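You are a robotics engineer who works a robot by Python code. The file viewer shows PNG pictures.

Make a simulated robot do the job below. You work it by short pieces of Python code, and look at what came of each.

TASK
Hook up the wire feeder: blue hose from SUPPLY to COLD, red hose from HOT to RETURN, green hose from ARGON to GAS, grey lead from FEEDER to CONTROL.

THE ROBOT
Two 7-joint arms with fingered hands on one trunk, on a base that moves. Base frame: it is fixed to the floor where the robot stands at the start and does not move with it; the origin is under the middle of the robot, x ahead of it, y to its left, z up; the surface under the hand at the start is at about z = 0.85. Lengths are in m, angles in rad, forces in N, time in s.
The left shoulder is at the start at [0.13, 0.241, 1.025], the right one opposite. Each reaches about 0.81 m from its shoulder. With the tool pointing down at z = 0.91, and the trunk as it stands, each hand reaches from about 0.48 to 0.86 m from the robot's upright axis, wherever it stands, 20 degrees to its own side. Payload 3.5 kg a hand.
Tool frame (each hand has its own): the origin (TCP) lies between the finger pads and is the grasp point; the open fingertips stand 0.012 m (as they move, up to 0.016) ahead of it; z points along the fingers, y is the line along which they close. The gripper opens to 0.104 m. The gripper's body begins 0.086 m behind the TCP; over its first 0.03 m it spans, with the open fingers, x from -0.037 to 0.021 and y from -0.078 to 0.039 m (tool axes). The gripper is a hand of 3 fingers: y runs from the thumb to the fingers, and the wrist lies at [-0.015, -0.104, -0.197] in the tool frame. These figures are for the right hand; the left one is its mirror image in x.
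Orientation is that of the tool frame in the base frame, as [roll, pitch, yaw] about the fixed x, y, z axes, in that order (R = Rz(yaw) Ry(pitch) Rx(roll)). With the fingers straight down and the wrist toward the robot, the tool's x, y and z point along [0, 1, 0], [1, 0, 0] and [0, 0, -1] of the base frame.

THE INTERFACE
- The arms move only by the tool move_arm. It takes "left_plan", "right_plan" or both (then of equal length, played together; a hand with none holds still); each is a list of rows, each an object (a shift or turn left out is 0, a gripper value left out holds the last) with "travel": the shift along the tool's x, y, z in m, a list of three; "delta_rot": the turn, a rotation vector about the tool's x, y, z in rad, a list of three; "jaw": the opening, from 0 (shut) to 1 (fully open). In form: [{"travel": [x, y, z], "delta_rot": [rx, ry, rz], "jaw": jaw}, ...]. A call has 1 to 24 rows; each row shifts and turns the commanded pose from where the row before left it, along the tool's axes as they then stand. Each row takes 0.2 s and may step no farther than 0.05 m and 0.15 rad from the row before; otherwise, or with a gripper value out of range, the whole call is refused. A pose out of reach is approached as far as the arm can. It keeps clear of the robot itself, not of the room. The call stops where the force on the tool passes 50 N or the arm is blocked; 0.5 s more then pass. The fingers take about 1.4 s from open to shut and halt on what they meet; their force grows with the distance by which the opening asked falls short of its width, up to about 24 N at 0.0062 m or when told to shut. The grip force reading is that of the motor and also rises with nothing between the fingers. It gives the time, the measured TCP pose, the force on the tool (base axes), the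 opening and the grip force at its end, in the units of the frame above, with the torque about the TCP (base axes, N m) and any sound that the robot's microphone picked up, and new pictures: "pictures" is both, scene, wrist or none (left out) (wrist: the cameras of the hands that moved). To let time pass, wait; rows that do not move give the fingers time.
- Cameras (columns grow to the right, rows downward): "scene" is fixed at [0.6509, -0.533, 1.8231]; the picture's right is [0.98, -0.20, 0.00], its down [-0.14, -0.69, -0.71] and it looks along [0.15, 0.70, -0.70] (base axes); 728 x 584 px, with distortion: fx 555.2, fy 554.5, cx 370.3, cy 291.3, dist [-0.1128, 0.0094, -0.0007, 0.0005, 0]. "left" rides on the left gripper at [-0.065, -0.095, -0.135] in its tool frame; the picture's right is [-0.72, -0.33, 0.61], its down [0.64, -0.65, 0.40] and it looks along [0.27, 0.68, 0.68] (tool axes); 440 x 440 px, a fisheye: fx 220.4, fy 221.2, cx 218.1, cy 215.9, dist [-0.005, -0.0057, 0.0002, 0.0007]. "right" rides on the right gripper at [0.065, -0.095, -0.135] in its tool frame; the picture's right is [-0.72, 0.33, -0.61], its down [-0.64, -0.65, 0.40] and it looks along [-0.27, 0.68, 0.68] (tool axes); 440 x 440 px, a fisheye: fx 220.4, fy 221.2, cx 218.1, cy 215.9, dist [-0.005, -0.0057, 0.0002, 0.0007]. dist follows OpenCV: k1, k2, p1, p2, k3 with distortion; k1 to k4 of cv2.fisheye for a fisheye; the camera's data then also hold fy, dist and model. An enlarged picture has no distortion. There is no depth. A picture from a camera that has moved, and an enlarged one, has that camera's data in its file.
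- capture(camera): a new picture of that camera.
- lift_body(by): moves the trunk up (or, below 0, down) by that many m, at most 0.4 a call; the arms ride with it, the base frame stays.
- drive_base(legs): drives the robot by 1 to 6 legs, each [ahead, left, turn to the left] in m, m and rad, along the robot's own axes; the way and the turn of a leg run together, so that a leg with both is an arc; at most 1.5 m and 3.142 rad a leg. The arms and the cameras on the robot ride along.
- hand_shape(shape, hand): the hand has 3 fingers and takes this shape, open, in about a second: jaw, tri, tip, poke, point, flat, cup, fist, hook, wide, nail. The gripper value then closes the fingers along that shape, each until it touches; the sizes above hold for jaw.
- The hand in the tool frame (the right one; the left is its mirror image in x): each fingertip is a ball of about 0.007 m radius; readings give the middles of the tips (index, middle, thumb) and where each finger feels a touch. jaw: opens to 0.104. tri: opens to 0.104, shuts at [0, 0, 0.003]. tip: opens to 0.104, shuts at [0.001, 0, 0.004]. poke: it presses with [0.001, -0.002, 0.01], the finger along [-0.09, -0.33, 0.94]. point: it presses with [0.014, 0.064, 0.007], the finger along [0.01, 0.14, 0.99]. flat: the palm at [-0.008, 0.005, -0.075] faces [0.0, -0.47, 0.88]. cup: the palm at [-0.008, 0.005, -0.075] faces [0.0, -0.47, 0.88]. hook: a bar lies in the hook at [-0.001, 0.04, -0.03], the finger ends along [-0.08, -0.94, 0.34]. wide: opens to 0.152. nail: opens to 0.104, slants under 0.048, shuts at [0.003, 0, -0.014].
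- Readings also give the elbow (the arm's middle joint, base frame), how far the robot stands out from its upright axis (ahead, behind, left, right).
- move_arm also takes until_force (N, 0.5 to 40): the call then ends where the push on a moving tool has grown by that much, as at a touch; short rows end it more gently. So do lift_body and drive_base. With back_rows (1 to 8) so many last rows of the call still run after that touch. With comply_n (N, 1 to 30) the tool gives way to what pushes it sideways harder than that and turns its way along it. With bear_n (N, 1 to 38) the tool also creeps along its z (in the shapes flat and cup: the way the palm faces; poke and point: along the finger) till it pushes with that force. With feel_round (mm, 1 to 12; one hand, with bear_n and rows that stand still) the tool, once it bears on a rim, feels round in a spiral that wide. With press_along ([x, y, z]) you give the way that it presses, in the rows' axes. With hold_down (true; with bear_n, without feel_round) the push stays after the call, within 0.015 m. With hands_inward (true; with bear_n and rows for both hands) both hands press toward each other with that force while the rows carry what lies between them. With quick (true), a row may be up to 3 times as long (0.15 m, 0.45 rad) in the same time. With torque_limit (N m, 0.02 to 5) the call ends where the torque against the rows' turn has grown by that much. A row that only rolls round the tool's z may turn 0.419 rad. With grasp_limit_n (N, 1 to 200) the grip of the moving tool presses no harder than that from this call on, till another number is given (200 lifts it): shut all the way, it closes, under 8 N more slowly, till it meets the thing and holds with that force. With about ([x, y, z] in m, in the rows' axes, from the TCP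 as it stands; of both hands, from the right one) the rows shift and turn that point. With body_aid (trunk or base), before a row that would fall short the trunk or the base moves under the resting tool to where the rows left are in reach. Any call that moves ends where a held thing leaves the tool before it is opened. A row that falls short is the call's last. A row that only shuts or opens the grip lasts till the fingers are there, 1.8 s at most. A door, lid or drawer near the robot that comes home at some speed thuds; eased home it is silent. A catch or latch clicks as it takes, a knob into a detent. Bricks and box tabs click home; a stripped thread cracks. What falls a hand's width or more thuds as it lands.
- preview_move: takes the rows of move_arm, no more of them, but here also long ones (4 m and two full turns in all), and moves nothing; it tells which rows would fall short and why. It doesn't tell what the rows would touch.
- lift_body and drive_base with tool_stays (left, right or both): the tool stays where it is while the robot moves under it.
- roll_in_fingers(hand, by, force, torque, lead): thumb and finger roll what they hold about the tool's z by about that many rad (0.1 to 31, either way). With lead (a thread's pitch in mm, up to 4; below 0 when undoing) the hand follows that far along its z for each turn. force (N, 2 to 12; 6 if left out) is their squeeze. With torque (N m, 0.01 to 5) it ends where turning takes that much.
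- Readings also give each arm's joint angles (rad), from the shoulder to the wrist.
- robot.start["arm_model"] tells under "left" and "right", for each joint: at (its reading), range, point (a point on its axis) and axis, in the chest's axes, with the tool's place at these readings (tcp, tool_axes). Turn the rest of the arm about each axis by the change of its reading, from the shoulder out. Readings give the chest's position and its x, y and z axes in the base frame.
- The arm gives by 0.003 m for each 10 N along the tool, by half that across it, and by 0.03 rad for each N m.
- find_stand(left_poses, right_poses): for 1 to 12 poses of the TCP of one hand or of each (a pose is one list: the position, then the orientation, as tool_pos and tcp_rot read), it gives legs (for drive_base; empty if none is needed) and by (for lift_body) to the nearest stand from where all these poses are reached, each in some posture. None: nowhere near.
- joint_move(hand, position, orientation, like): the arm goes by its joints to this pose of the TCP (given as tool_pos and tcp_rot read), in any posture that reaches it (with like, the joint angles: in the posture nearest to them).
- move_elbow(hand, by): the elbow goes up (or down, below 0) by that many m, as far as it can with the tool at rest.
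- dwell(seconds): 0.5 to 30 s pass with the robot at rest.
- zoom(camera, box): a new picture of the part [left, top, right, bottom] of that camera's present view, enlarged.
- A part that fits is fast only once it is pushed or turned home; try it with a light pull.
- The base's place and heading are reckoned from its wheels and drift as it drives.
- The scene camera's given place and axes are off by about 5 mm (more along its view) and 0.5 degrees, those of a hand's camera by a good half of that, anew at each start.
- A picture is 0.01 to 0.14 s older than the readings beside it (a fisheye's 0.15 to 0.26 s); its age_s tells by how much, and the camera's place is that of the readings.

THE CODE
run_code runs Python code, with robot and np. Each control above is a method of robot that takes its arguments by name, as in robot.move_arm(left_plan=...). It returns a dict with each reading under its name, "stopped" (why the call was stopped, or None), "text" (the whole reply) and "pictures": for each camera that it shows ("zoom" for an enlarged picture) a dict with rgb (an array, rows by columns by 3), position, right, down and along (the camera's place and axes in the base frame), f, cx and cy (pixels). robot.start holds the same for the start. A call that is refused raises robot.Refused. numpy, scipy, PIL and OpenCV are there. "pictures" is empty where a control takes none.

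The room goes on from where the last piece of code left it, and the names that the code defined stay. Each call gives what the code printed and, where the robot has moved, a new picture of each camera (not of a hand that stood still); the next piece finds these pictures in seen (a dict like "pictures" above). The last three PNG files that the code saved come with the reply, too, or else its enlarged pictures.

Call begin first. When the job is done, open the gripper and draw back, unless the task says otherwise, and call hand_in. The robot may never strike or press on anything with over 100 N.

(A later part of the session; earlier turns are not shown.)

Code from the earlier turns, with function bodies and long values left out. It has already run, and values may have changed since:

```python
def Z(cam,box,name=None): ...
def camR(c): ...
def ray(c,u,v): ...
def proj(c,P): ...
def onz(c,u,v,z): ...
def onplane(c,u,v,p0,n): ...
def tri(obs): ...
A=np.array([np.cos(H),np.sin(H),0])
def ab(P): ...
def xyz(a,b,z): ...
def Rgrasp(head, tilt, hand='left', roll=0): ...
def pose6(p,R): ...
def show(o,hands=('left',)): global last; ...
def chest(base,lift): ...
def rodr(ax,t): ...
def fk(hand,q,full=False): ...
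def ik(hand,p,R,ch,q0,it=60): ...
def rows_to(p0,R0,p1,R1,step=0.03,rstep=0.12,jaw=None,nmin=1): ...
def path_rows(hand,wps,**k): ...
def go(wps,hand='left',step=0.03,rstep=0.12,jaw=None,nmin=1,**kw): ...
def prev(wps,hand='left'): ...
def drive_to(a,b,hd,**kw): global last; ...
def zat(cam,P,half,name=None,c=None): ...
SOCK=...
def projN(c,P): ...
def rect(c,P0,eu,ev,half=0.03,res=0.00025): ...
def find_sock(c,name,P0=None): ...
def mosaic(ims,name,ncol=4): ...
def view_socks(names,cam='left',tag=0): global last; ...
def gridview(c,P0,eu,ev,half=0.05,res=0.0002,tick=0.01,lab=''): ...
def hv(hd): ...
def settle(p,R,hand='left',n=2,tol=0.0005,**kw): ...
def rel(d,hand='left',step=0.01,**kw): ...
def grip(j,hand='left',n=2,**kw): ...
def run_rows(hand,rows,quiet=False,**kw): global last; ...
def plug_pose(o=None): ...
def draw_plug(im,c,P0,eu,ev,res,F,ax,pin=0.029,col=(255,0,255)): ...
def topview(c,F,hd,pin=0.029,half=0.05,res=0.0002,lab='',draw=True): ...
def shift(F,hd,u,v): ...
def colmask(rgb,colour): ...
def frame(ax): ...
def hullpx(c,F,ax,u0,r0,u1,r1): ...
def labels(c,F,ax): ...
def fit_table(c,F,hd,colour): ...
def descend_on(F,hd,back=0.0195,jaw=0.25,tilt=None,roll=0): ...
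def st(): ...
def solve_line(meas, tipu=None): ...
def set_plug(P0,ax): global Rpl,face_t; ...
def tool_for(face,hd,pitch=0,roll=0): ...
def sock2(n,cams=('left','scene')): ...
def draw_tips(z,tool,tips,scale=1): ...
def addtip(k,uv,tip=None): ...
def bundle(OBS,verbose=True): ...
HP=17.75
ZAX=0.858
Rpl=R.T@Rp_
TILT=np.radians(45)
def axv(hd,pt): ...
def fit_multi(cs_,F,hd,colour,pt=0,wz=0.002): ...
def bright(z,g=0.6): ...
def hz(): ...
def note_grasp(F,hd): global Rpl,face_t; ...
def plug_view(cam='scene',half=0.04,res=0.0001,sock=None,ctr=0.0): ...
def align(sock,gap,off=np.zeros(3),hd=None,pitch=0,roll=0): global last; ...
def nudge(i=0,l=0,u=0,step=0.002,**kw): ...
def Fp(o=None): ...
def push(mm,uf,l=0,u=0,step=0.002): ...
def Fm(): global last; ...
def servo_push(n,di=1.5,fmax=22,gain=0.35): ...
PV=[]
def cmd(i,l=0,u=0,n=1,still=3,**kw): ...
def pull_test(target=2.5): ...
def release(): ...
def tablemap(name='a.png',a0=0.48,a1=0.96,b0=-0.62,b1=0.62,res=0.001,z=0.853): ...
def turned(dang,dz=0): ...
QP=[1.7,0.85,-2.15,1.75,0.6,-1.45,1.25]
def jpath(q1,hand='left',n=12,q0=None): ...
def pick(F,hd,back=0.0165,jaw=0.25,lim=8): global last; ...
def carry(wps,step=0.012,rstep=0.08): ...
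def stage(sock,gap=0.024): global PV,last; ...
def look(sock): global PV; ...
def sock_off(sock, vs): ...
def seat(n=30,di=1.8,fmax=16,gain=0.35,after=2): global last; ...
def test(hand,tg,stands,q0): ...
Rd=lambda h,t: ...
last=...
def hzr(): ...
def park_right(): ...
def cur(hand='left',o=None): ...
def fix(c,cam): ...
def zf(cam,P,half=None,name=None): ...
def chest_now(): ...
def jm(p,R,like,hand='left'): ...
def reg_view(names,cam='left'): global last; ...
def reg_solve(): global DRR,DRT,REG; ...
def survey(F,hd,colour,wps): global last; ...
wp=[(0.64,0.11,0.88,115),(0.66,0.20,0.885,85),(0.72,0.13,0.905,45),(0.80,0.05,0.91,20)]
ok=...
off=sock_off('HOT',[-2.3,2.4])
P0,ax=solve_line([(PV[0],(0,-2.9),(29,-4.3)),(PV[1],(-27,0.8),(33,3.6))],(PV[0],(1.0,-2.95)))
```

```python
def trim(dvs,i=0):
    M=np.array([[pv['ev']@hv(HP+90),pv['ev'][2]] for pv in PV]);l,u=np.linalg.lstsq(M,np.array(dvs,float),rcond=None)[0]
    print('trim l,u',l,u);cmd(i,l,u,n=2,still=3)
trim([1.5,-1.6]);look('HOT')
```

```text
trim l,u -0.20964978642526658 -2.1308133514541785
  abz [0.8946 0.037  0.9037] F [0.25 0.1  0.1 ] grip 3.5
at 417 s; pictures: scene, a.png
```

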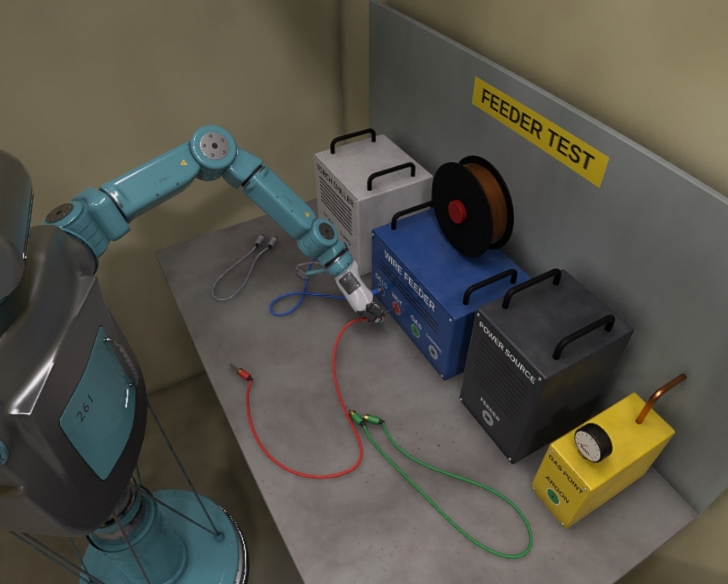

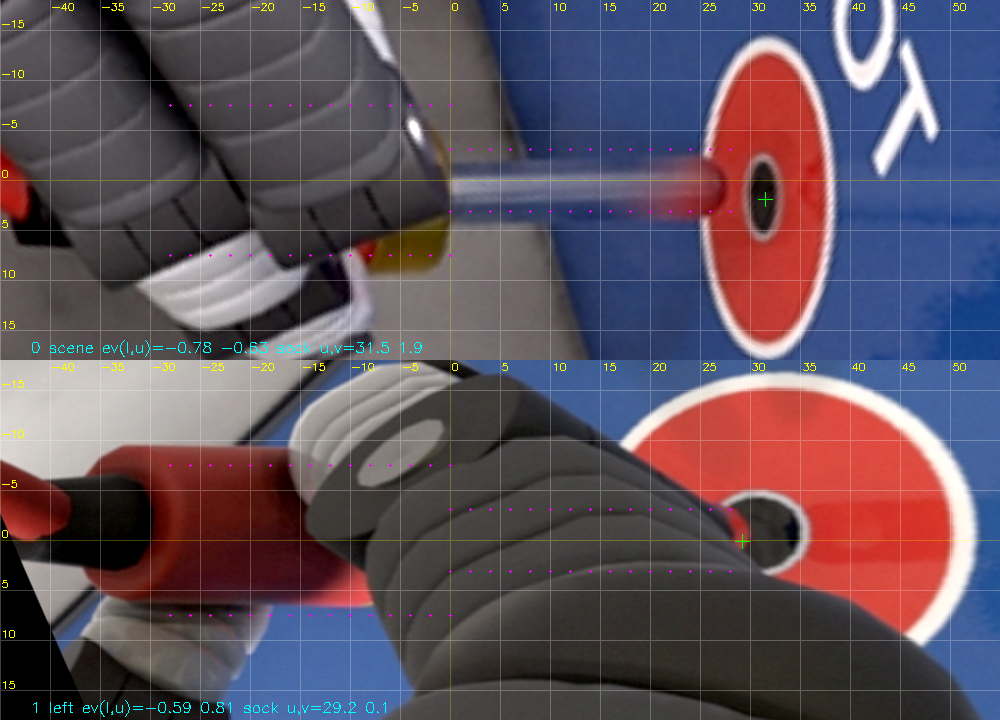

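```python
trim([1.0,-0.1]);o=push(16,3);look('HOT')
```

```text
trim l,u -0.7483854073545201 -0.6651821353831728
  abz [0.8941 0.0373 0.9012] F [ 0.14 -0.72 -0.43] grip 3.7
t 421.0 stopped: stopped in row 8 (left hand): the force on the tool changed by as much as was asked; the commanded pose now lies on the row's line, as far along as the tool got
left pos [0.8559 0.3062 0.9041] ab [0.9082 0.0378 0.9041] rot [3.107, -0.573, 0.215] F [-0.3, -0.6, 0.3] M [-0.01, -0.01, 0.06] gap 0.0109 grip 7.3 q [1.913, 0.829, -2.543, 1.367, 0.379, 0.199, 0.623]
a=0.9078 F [-0.47 -0.48  0.3 ] stopped
0.0109 7.3 [[-0.0007, 0.0119, 0.0036], [0.0076, -0.0028, -0.0583], [0.0002, -0.0142, 0.0023]] [[-0.002, 0.0069, 0.0039], None, [-0.0002, -0.0097, 0.0037]] None
at 421 s; pictures: scene, left, a.png
```

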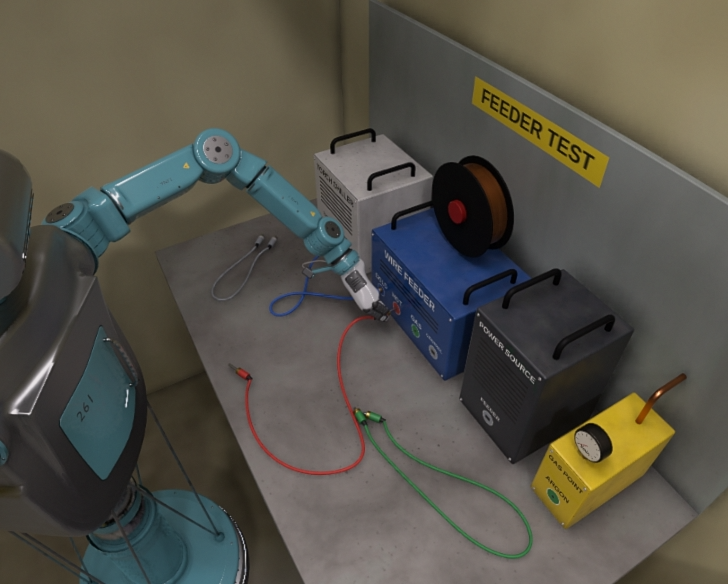

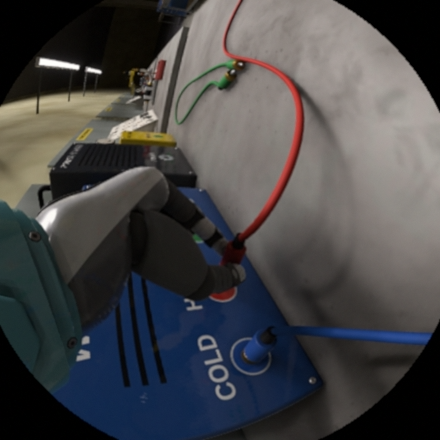

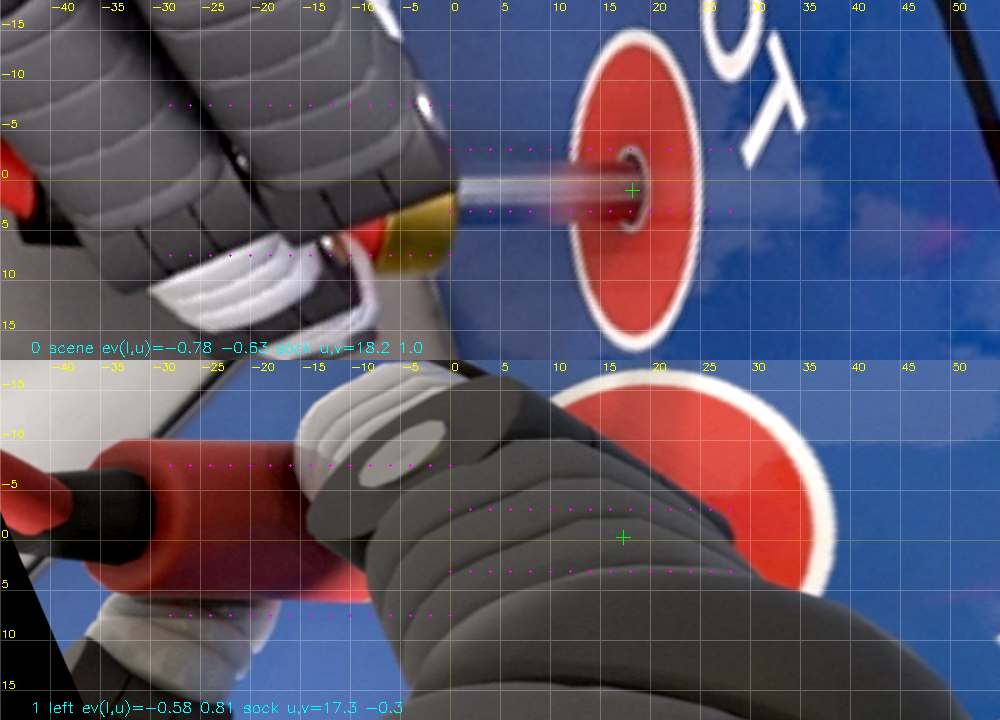

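```python
grip(0.0,grasp_limit_n=20)
ok=seat();print(ok);look('HOT')
```

```text
t 421.7 stopped: None
left pos [0.8558 0.3063 0.9037] ab [0.9082 0.0379 0.9037] rot [3.107, -0.573, 0.215] F [-0.4, -1.1, 1.2] M [-0.01, 0.01, 0.0] gap 0.0101 grip 9.2 q [1.909, 0.831, -2.539, 1.367, 0.379, 0.197, 0.623]
[[-0.0008, 0.011, 0.0043], [0.0076, -0.0028, -0.0583], [0.0002, -0.0142, 0.0023]] {'left_touch': [[-0.001, 0.0061, 0.0036], None, [0.0004, -0.0086, 0.0042]]}
  cmd 1.8 0.1 0.3 abz [0.9098 0.0363 0.9033] F [-3.21 -0.03  0.38] grip 20.5
  cmd 1.8 -0.0 0.3 abz [0.9109 0.0347 0.9017] F [-4.96 -0.1   0.51] grip 20.0
  cmd 1.8 -0.0 0.3 abz [0.9112 0.0356 0.9028] F [-7.38 -0.1   1.08] grip 20.0
  cmd 1.8 -0.0 0.5 abz [0.9138 0.0365 0.9035] F [-4.26  0.27  0.54] grip 20.1
  cmd 1.8 0.1 0.3 abz [0.9155 0.0353 0.9046] F [-4.59 -0.2   0.28] grip 19.9
  cmd 1.8 -0.1 0.2 abz [0.9164 0.0364 0.9051] F [-6.08  0.25  0.7 ] grip 20.2
  cmd 1.8 0.1 0.4 abz [0.9176 0.037  0.9037] F [-8.41  0.5   0.4 ] grip 19.7
  cmd 1.8 0.2 0.3 abz [0.918  0.0359 0.9044] F [-9.74  0.9   1.25] grip 20.1
  cmd 1.8 0.3 0.6 abz [0.9205 0.0357 0.9042] F [-10.62   1.06   0.58] grip 19.5
  cmd 1.8 0.4 0.3 abz [0.9208 0.0367 0.9056] F [-12.3    1.3    0.08] grip 20.0
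  cmd 1.8 0.5 0.2 abz [0.9234 0.0362 0.9054] F [-11.09  -0.21  -0.51] grip 20.5
  cmd 1.8 -0.1 -0.0 abz [0.9254 0.0369 0.9048] F [-10.06  -0.07  -0.9 ] grip 20.0
  cmd 1.8 -0.0 -0.2 abz [0.9265 0.0366 0.9048] F [-10.06   0.83  -0.07] grip 20.3
>> ['heard: snap']
  cmd 1.8 0.3 0.1 abz [0.9277 0.0355 0.9054] F [-9.89  0.2  -0.53] grip 20.6
  cmd 1.2 0.1 -0.0 abz [0.9291 0.0378 0.9055] F [-10.23  -0.2    0.26] grip 20.4
  cmd 1.2 -0.1 0.2 abz [0.9296 0.0378 0.9059] F [-11.02  -0.06  -0.36] grip 20.0
  cmd 1.2 -0.0 0.0 abz [0.9303 0.036  0.9068] F [-13.01   0.6    0.12] grip 19.8
  cmd 1.2 0.2 0.2 abz [0.9305 0.0361 0.9069] F [-14.59   0.14  -0.38] grip 20.1
True
at 439 s; pictures: scene, left, a.png
```

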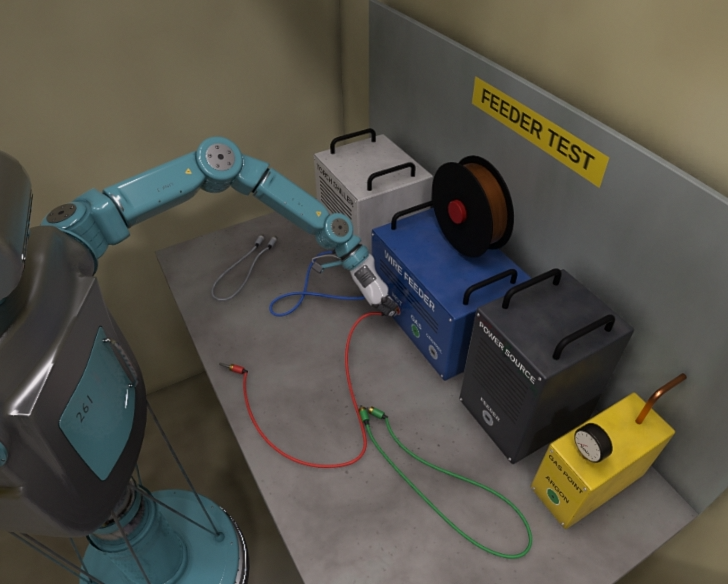

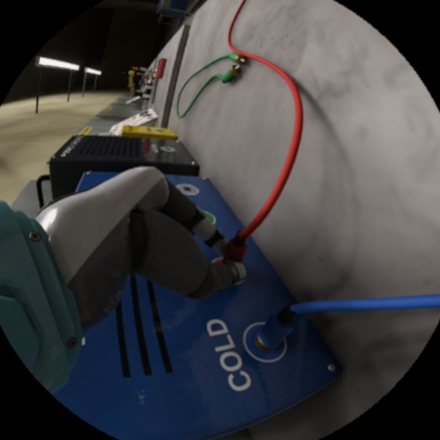

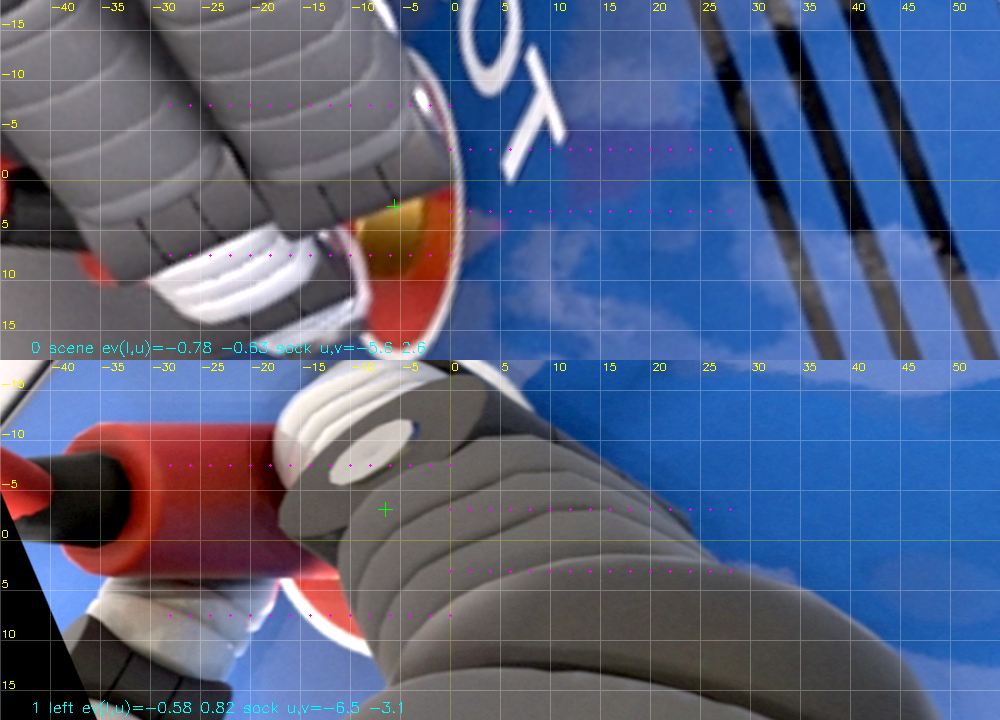

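```python
pull_test();release()
zf('scene',SOCK['HOT']-0.02*A,None,'b.png')
go([(xyz(0.86,0.05,0.99),Rgrasp(np.radians(20),np.radians(50))),(xyz(0.78,0.15,0.99),Rgrasp(np.radians(65),np.radians(35)))])
tablemap()
```

```text
abz [0.9301 0.0361 0.9066] F [-8.74 -0.58 -1.35] grip 20.3
  abz [0.9289 0.0369 0.9056] F [-4.28 -1.85 -2.12] grip 19.4
  abz [0.9284 0.0367 0.9056] F [-1.26 -0.09 -2.23] grip 19.5
  abz [0.9279 0.0375 0.9049] F [ 2.4  -1.05 -1.74] grip 20.2
  abz [0.9281 0.0375 0.905 ] F [ 0.77 -0.49 -2.11] grip 20.2
t 445.8 stopped: None
left pos [0.8751 0.3141 0.9065] ab [0.9289 0.0397 0.9065] rot [3.111, -0.576, 0.208] F [0.1, 0.1, 0.0] M [-0.01, 0.0, 0.03] gap 0.0316 grip 0.0 q [1.833, 0.841, -2.405, 1.253, -0.014, 0.264, 0.958]
[[-0.0003, 0.0226, 0.0037], [0.009, -0.0035, -0.0482], [0.0005, -0.0247, 0.0029]] {}
  abz [0.9244 0.038  0.9041] F [ 0.12  0.38 -0.4 ] grip 0.0
  abz [0.9128 0.0369 0.9492] F [-0.98 -0.42 -0.3 ] grip 0.0
>> ['left hand out of reach, approached as far as the arm can: row 10 (row 10: joint 5, 7 at its end (1 is at the shoulder); short by 0.008 m and 0.07 rad)']
t 452.9 stopped: None
left pos [0.7083 0.3749 0.9932] ab [0.7877 0.1473 0.9932] rot [3.136, -0.625, 1.076] F [0.4, -0.8, -0.1] M [0.02, 0.0, 0.01] gap 0.0316 grip 0.2 q [0.295, 0.731, -0.061, 2.316, -2.862, 1.635, 3.019]
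at 453 s; pictures: scene, left, b.png, a.png
```

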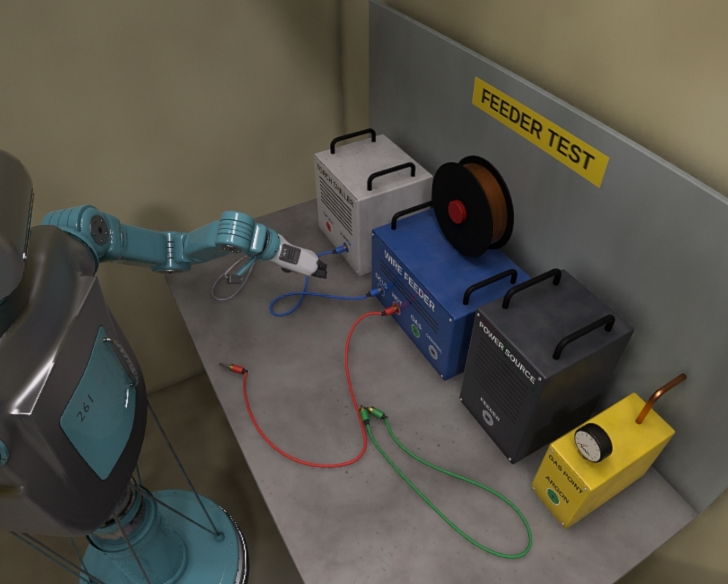

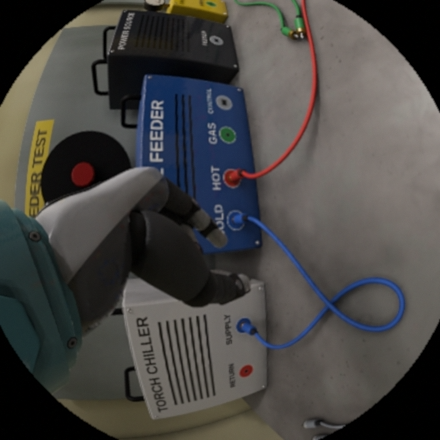

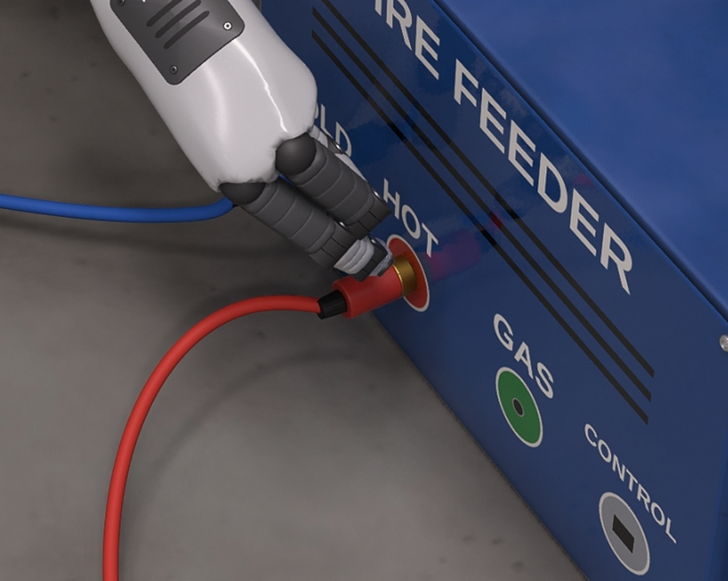

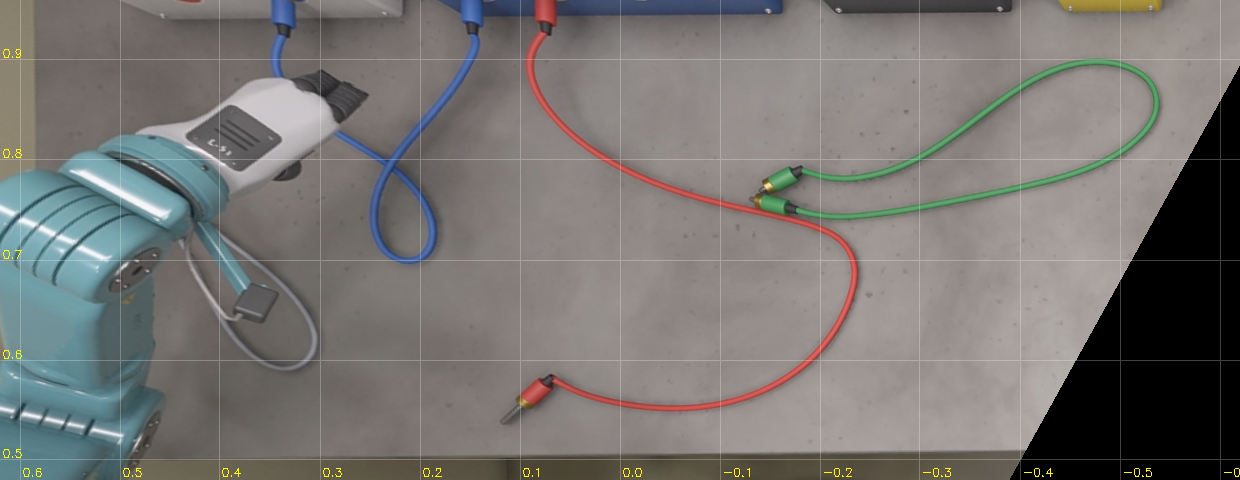

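```python
print('elbow',ab(np.array(last['left_elbow'])))
pt_,Rt_=xyz(0.72,0.12,1.0),Rgrasp(np.radians(100),np.radians(15))
q1,e,m,_=ik('left',pt_,Rt_,chest_now(),QP);print(q1,e,m);jp=jpath(q1,n=10)
```

```text
elbow [0.5231 0.3553 1.0072]
[ 1.6609  1.1711 -1.6713  2.3702  0.826  -1.7231  1.4665] 2.4076238777505657e-16 0.14310411577848647
0.00 tcp [0.7861 0.1461 0.9938] wrist [0.6391 0.1503 1.1624] elbow [0.5238 0.3533 1.008 ]
0.10 tcp [0.7527 0.0147 1.0214] wrist [0.6334 0.1252 1.175 ] elbow [0.5501 0.3462 1.0247]
0.20 tcp [ 0.6776 -0.078   1.0671] wrist [0.6262 0.105  1.185 ] elbow [0.5729 0.3411 1.0445]
0.30 tcp [ 0.6019 -0.1241  1.1281] wrist [0.6187 0.0895 1.1923] elbow [0.5919 0.338  1.0664]
0.40 tcp [ 0.5614 -0.1392  1.1937] wrist [0.6122 0.0786 1.1969] elbow [0.607  0.3372 1.0898]
0.50 tcp [ 0.5715 -0.144   1.2437] wrist [0.6073 0.0723 1.1992] elbow [0.6183 0.3386 1.1138]
0.60 tcp [ 0.6238 -0.1457  1.2552] wrist [0.6045 0.0702 1.1998] elbow [0.6257 0.3423 1.1378]
0.70 tcp [ 0.6929 -0.1325  1.2163] wrist [0.6038 0.072  1.1992] elbow [0.6294 0.3481 1.1609]
0.80 tcp [ 0.7466 -0.0852  1.1378] wrist [0.6051 0.0774 1.1978] elbow [0.6297 0.3557 1.1825]
0.90 tcp [0.7585 0.0039 1.0524] wrist [0.608  0.0859 1.1962] elbow [0.6268 0.3651 1.2019]
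1.00 tcp [0.72 0.12 1.  ] wrist [0.6117 0.0971 1.1944] elbow [0.6211 0.3758 1.2187]
at 453 s; pictures: none, as the robot has not moved
```

```python
def jgo(q1,parts=3,hand='left'):
    q0=np.array(last[hand+'_joint angles']);ch=chest_now()
    for s_ in np.linspace(0,1,parts+1)[1:]:
        q=q0+(np.array(q1)-q0)*s_;T,RT=fk(hand,q)
        o=jm(ch[0]+ch[1]@T,ch[1]@RT,q,hand)
        if o['stopped']: return o
    return o
o=jgo(q1,3)
```

```text
t 455.0 stopped: None
left pos [0.5961 0.0485 1.1508] ab [ 0.5836 -0.131   1.1508] rot [2.245, -0.424, 0.138] F [-0.5, 0.8, -0.7] M [-0.01, -0.02, 0.01] gap 0.0316 grip 0.0 q [0.984, 1.028, -0.89, 2.337, -1.581, 0.305, 2.525]
t 456.9 stopped: None
left pos [0.6822 0.0672 1.2357] ab [ 0.6713 -0.1387  1.2357] rot [1.913, 0.302, 0.625] F [-0.1, 0.5, 0.3] M [-0.01, -0.01, 0.0] gap 0.0316 grip 0.1 q [1.339, 1.052, -1.283, 2.353, -0.475, -0.63, 2.107]
t 459.0 stopped: None
left pos [0.6518 0.3316 0.9999] ab [0.7209 0.1228 0.9999] rot [3.14, -0.259, 1.747] F [0.6, 0.4, 0.4] M [-0.01, 0.0, 0.0] gap 0.0316 grip 0.1 q [1.574, 1.178, -1.585, 2.37, 0.805, -1.738, 1.445]
at 459 s; pictures: scene, left
```

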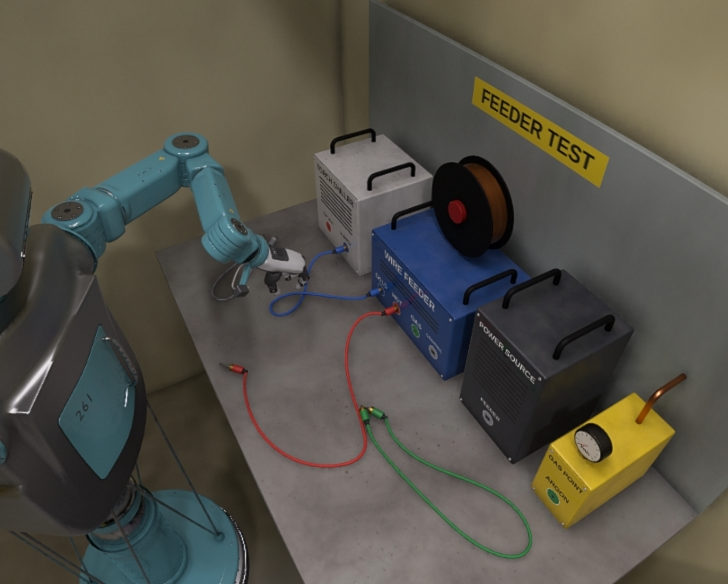

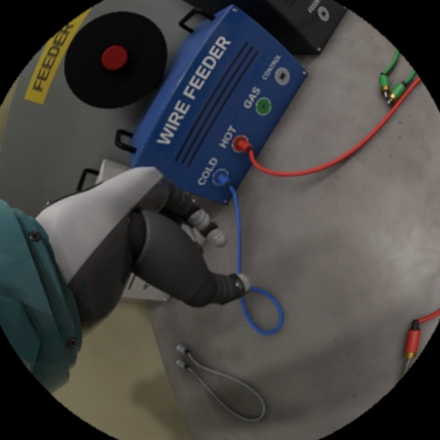

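```python
F=xyz(0.554,0.092,ZAX);hd=153
zs=zf('scene',F);F,hd=fit_multi([zs],F,hd,'red',wz=0.05)
mosaic([topview(zs,F,hd)],'a.png')
for tl in (45,40,30):
    q,e,m,pts=ik('left',F-0.0165*hv(hd)+[0,0,0.003],Rgrasp(np.radians(hd),np.radians(tl)),chest_now(),[1.6,0.2,-2.15,1.6,1.45,-1.9,2.1]);print(tl,q,e,m,ab(pts[3]))
    prev([(xyz(0.64,0.08,0.95),Rgrasp(np.radians(125),np.radians(30))),(F-0.0165*hv(hd)+[0,0,0.06],Rgrasp(np.radians(hd),np.radians(tl))),(F-0.0165*hv(hd),None)])
```

```text
fit [-2.3295  0.8104 -5.4509  0.0102 -3.1449] scores [0.88] F [0.5047 0.2535 0.8572] [0.5573 0.0919 0.8572] hd 147.54906600500237
45 [ 1.6162  0.2475 -2.2556  1.7259  1.6944 -1.8143  2.4253] 2.8384701010568987e-16 0.19280985109171733 [0.6505 0.1137 1.1892]
PREVIEW every row is in reach
left fingertips at the last pose, as now bent (base frame): [[0.528, 0.265, 0.856], [0.539, 0.227, 0.898], [0.504, 0.225, 0.856]]
40 [ 1.6308  0.2846 -2.2399  1.8089  1.6412 -1.788   2.5135] 1.448261005792044e-16 0.21914953169041884 [0.6544 0.1238 1.194 ]
PREVIEW every row is in reach
left fingertips at the last pose, as now bent (base frame): [[0.528, 0.265, 0.855], [0.536, 0.229, 0.9], [0.504, 0.225, 0.856]]
30 [ 1.632   0.3646 -2.1977  1.9668  1.5071 -1.7712  2.6892] 2.565654827747164e-16 0.2359558281090295 [0.6604 0.1465 1.1956]
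PREVIEW every row is in reach
left fingertips at the last pose, as now bent (base frame): [[0.529, 0.265, 0.855], [0.53, 0.233, 0.903], [0.504, 0.225, 0.856]]
at 459 s; pictures: scene, a.png
```

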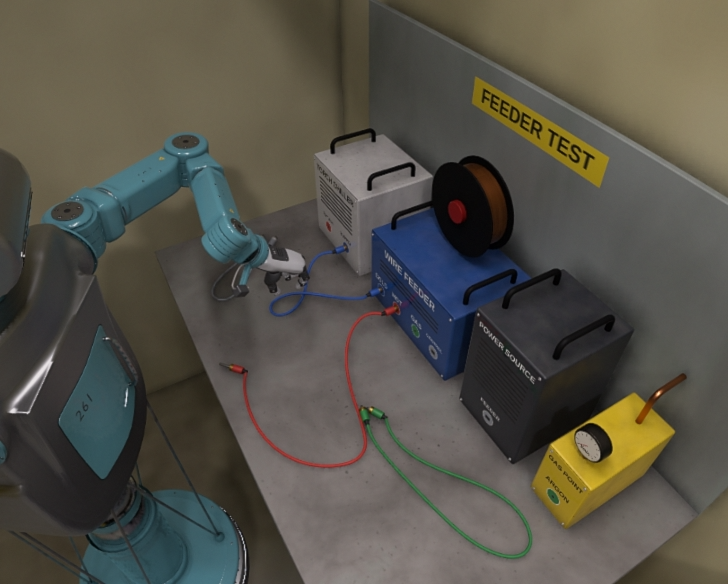

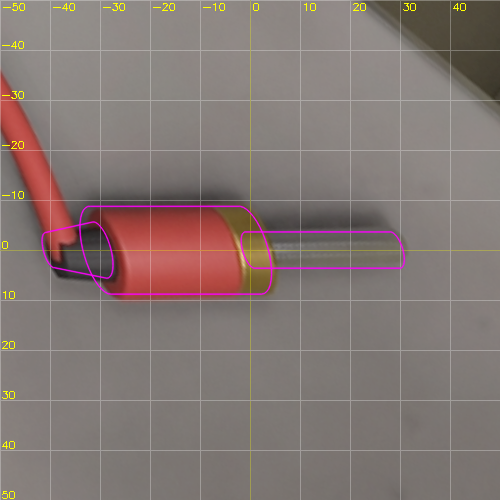

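```python
r_=survey(F,hd,'red',[(xyz(0.64,0.08,0.95),Rgrasp(np.radians(128),np.radians(25))),(F-0.0165*hv(hd)+[0,0,0.06],Rgrasp(np.radians(hd),TILT))])
F,hd=r_
if np.linalg.norm(F-xyz(0.5573,0.0919,0.8572))<0.006:
    o=pick(F,hd)
    wp=[(0.62,0.13,0.885,125),(0.69,0.25,0.92,88),(0.77,0.36,0.925,50),(0.83,0.386,0.91,20)]
    prev([(xyz(a,b,z),Rgrasp(np.radians(h),TILT)) for a,b,z,h in wp]+[(xyz(0.93,0.386,0.903),Rgrasp(np.radians(12),np.radians(35)))])
```

```text
PREVIEW every row is in reach
left fingertips at the last pose, as now bent (base frame): [[0.604, 0.282, 0.947], [0.591, 0.255, 0.997], [0.567, 0.253, 0.948]]
t 460.4 stopped: None
left pos [0.5859 0.2667 0.9517] ab [0.6387 0.0804 0.9517] rot [3.14, -0.442, 2.238] F [0.2, 0.3, -0.2] M [-0.06, 0.01, -0.04] gap 0.0267 grip 0.0 q [1.724, 0.62, -1.948, 2.175, 1.255, -2.016, 2.286]
PREVIEW every row is in reach
left fingertips at the last pose, as now bent (base frame): [[0.528, 0.264, 0.914], [0.54, 0.228, 0.957], [0.507, 0.229, 0.915]]
t 462.5 stopped: None
left pos [0.5188 0.2465 0.9167] ab [0.5686 0.0811 0.9167] rot [-3.139, -0.783, 2.58] F [-0.7, -1.0, -0.7] M [0.0, -0.01, -0.05] gap 0.0267 grip 0.0 q [1.745, 0.302, -2.192, 1.859, 1.789, -1.89, 2.457]
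fit [ 2.0803  0.2149  0.9896 -0.0216 -2.4154] scores [0.91] F [0.503  0.2545 0.8573] [0.5559 0.0935 0.8573] hd 148.53863816098226
fit [ 1.8465  0.4088 -0.6422 -1.6703 -2.1349] scores [0.89 0.91] F [0.5017 0.256  0.8558] [0.5551 0.0952 0.8558] hd 147.89643716123848
settled err mm [-0.4663 -0.9649 -0.167 ] rot deg [-0.1659  0.01   -0.1975] [1.698, 0.264, -2.257, 1.808, 1.756, -1.815, 2.449]
t 467.7 stopped: stopped in row 10 (left hand): the force on the tool changed by as much as was asked; the commanded pose now lies on the row's line, as far along as the tool got
left pos [0.514  0.2503 0.8617] ab [0.5652 0.0861 0.8617] rot [-3.14, -0.784, 2.579] F [-0.1, 0.2, 0.5] M [0.01, 0.0, 0.01] gap 0.0268 grip 0.0 q [1.641, 0.248, -2.279, 1.758, 1.712, -1.789, 2.44]
off mm 2.5216434226642224 0.7050346049994242
t 469.4 stopped: None
left pos [0.5155 0.2517 0.8624] ab [0.567  0.087  0.8624] rot [3.14, -0.788, 2.581] F [0.5, 0.6, 4.8] M [0.06, -0.02, 0.02] gap 0.0099 grip 8.3 q [1.639, 0.248, -2.279, 1.752, 1.712, -1.792, 2.436]
[[0.0005, 0.0114, 0.0053], [0.009, -0.0036, -0.0459], [-0.0003, -0.0151, 0.0023]] {'left_touch': [[-0.0011, 0.012, 0.0097], None, [-0.0004, -0.0084, 0.0028]]}
face in tool [ 0.0145  0.0027 -0.0062]
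0.0098 3.6 [[-0.0013, 0.0124, 0.0046], [0.0091, -0.0025, -0.055], [-0.0003, -0.0151, 0.0023]] [[-0.0006, 0.0075, 0.0049], None, [-0.0006, -0.0087, 0.0033]] None
0.0098 3.4 [[-0.0013, 0.0124, 0.0046], [0.0091, -0.0025, -0.055], [-0.0003, -0.0151, 0.0023]] [[-0.0013, 0.0068, 0.0049], None, [0.0005, -0.0092, 0.0028]] [-0.14, 0.11, -0.26]
PREVIEW every row is in reach
left fingertips at the last pose, as now bent (base frame): [[0.778, 0.633, 0.9], [0.749, 0.642, 0.955], [0.772, 0.66, 0.903]]
at 472 s; pictures: scene, left, a.png, b.png
```

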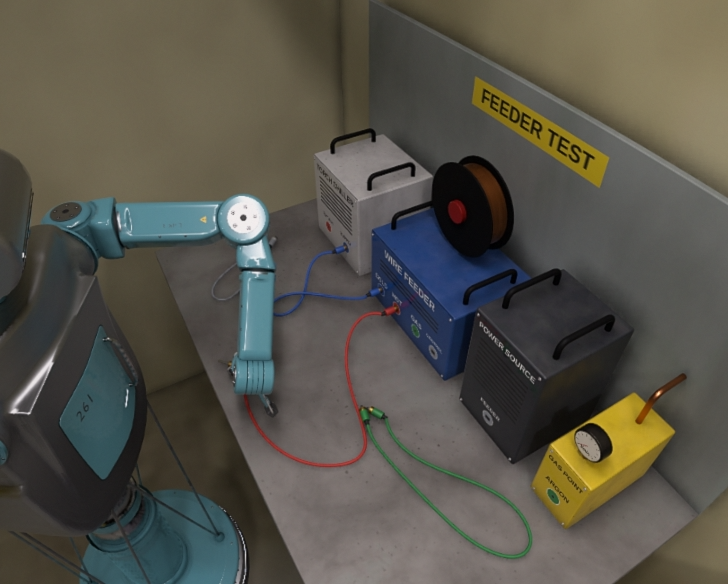

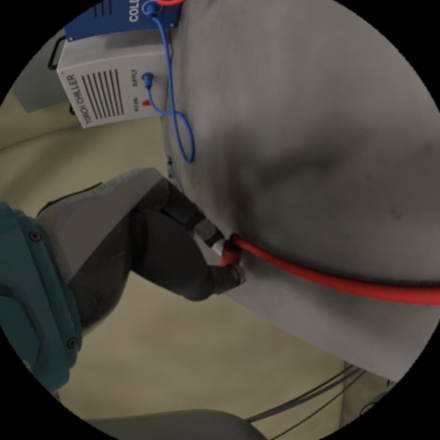

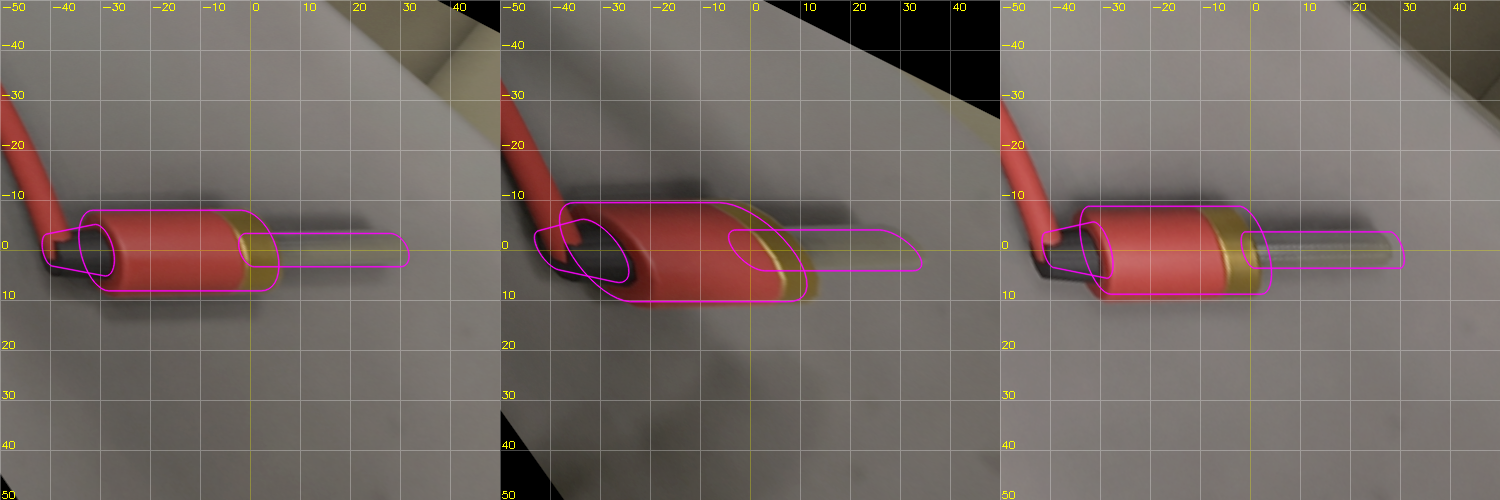

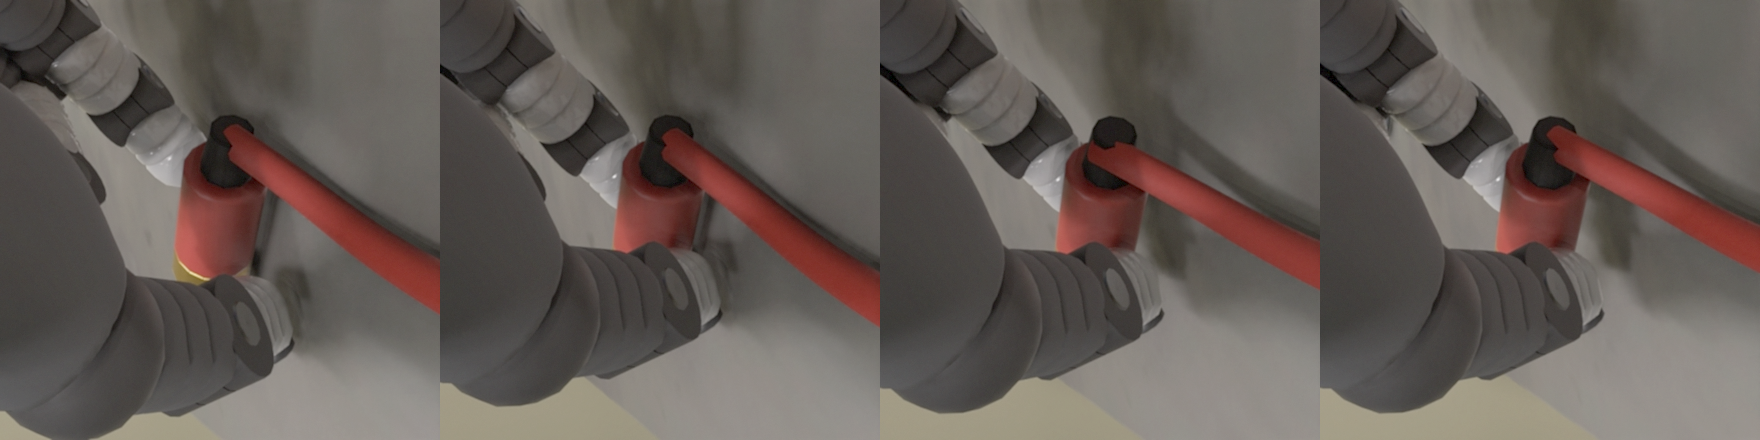

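```python
face_t=Rpl@np.array([0.0155,0,-0.003])
ok=carry(wp)
if ok: stage('RET',0.020)
```

```text
(0.62, 0.13, 0.885, 125) [ 1.78  0.35 -2.4   2.    1.41 -1.78  2.24] [-0.3  -0.95  0.  ]
0.0098 3.3 [[-0.0013, 0.0124, 0.0046], [0.0091, -0.0025, -0.055], [-0.0003, -0.0151, 0.0023]] [[-0.0014, 0.0069, 0.0044], None, [-0.0004, -0.0082, 0.0038]] None
(0.69, 0.25, 0.92, 88) [ 1.89  1.18 -2.58  2.48  0.27 -1.8   1.44] [ 0.73 -0.02 -0.2 ]
0.0104 4.0 [[-0.0013, 0.0124, 0.0046], [0.0091, -0.0025, -0.055], [-0.0014, -0.0141, 0.0026]] [[-0.0009, 0.0071, 0.0049], None, [-0.0006, -0.0087, 0.003]] None
(0.77, 0.36, 0.925, 50) [ 1.55  2.02 -2.06  2.15 -0.01 -0.4   0.48] [-0.85 -0.04  0.  ]
0.0093 4.1 [[-0.0013, 0.0124, 0.0046], [0.0091, -0.0025, -0.055], [-0.0014, -0.0141, 0.0026]] [[-0.0017, 0.0068, 0.0057], None, [-0.0011, -0.0088, 0.003]] None
(0.83, 0.386, 0.91, 20) [ 1.59  1.82 -2.1   1.52 -0.08  0.48  0.34] [0.28 0.54 0.3 ]
0.0111 3.9 [[-0.0013, 0.0124, 0.0046], [0.0091, -0.0025, -0.055], [-0.0002, -0.0152, 0.0021]] [[-0.0014, 0.0068, 0.0049], None, [0.0001, -0.0097, 0.0029]] None
0.0107 3.7 [[-0.0013, 0.0124, 0.0046], [0.0091, -0.0025, -0.055], [-0.0015, -0.0153, 0.0029]] [[-0.0014, 0.0068, 0.0039], None, [-0.001, -0.0085, 0.0033]] [-0.08, 0.18, -0.87]
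[1.625, 1.62, -2.203, 1.25, 0.089, 0.621, 0.248]
at 484 s; pictures: scene, left, a.png
```

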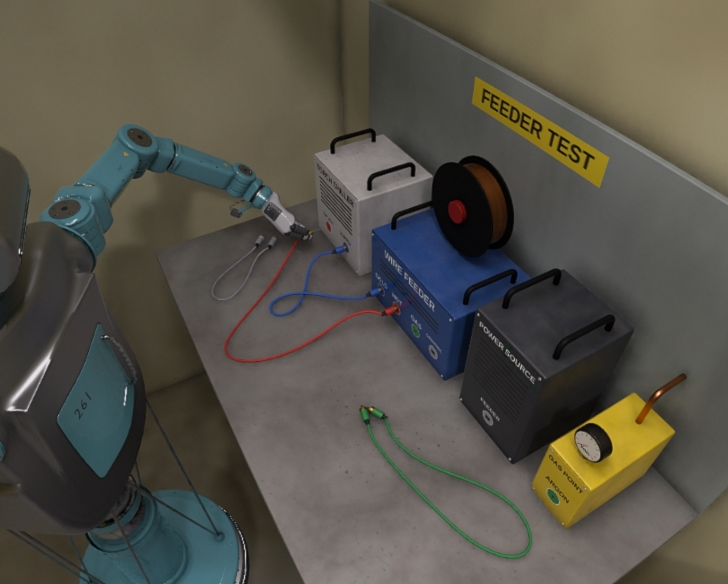

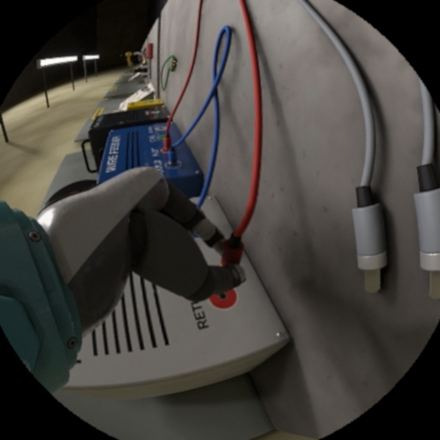

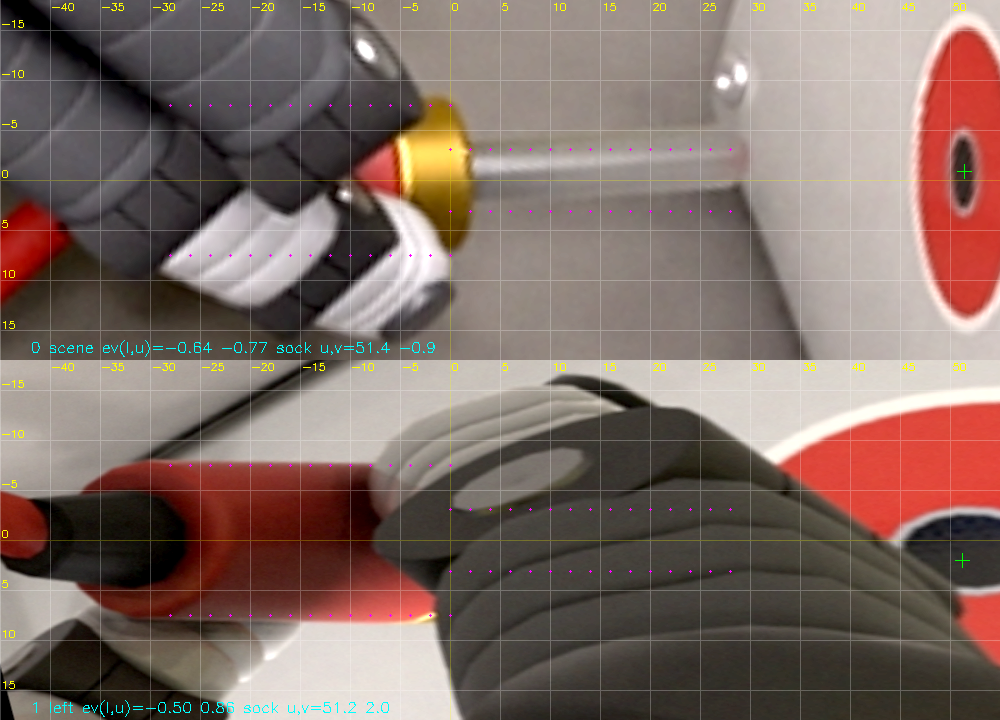

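```python
off=sock_off('RET',[-0.8,1.1])
P0,ax=solve_line([(PV[0],(-1.5,-0.6),(28,-2.5)),(PV[1],(-28,-0.05),(-8,0.35))],(PV[0],(0.2,-0.7)));set_plug(P0,ax)
align('RET',0.007,off);look('RET')
```

```text
socket off l,u 0.6760381706636446 -0.6421092138437419
axis (nominal frame) [0.9979 0.0446 0.0465] point mm [15.5995  0.2744 -2.3015]
model tip-socket (in,left,up) mm [-6.2469  0.4454  0.3687] yaw,pitch 0.19325448597974315 0.2898710112711905
0.0107 4.0 [[-0.0013, 0.0124, 0.0046], [0.0091, -0.0025, -0.055], [-0.0015, -0.0153, 0.0029]] [[-0.001, 0.0071, 0.0036], None, [-0.0011, -0.0084, 0.0022]] [0.26, 0.21, -0.25]
at 486 s; pictures: scene, left, a.png
```

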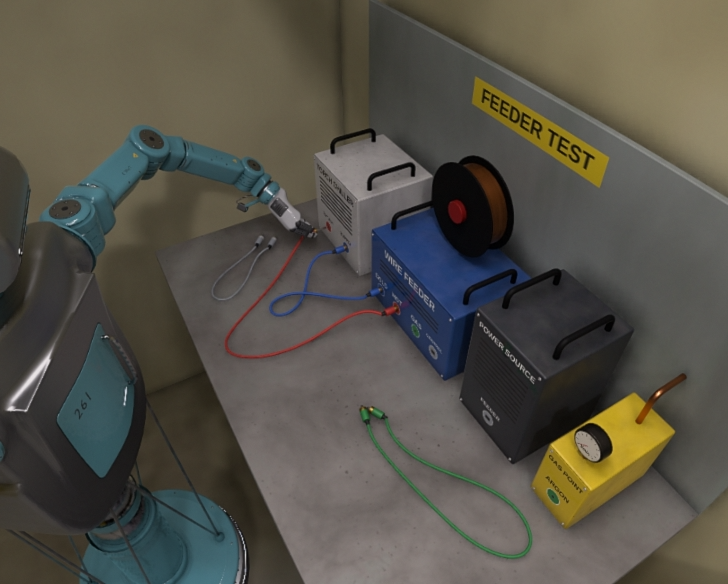

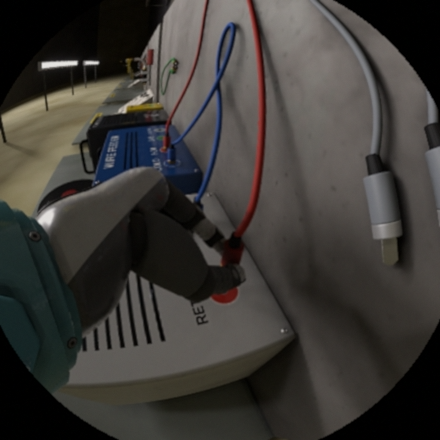

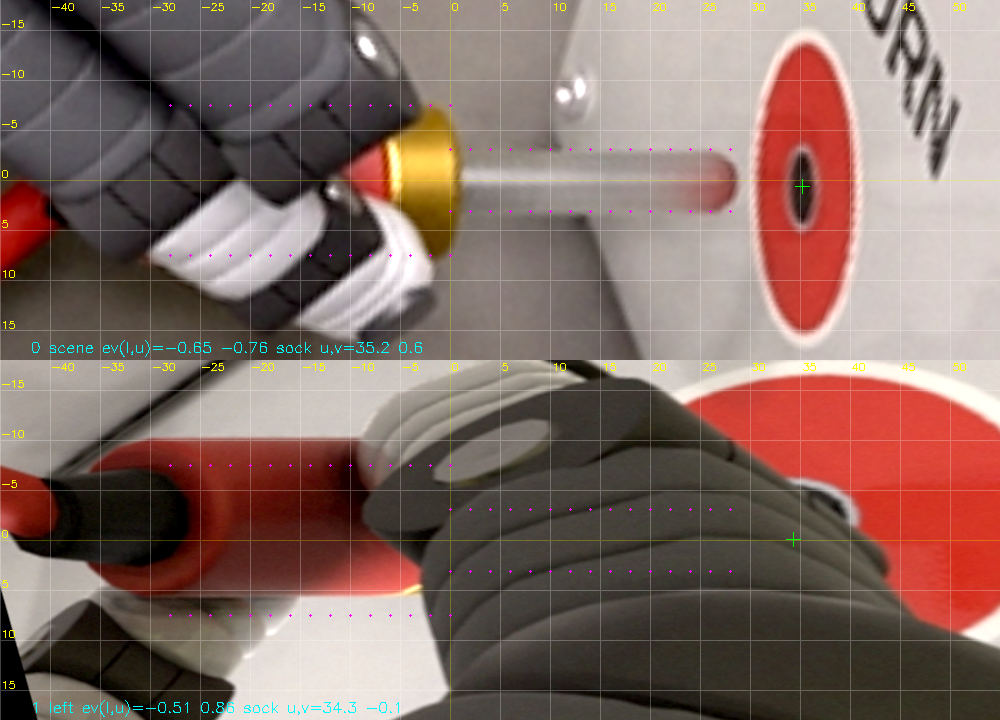

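```python
trim([0.5,0.3]);o=push(18,3);look('RET')
```

```text
trim l,u -0.6975507573616345 -0.06432929236833358
  abz [0.8901 0.3866 0.903 ] F [ 0.3  -0.25 -0.27] grip 3.4
a=0.9074 F [-0.95 -0.01 -0.2 ] 
0.0108 3.5 [[-0.0013, 0.0124, 0.0046], [0.0091, -0.0025, -0.055], [-0.0015, -0.0153, 0.0029]] [[-0.0002, 0.0066, 0.004], None, [-0.0013, -0.0092, 0.0035]] None
at 489 s; pictures: scene, left, a.png
```

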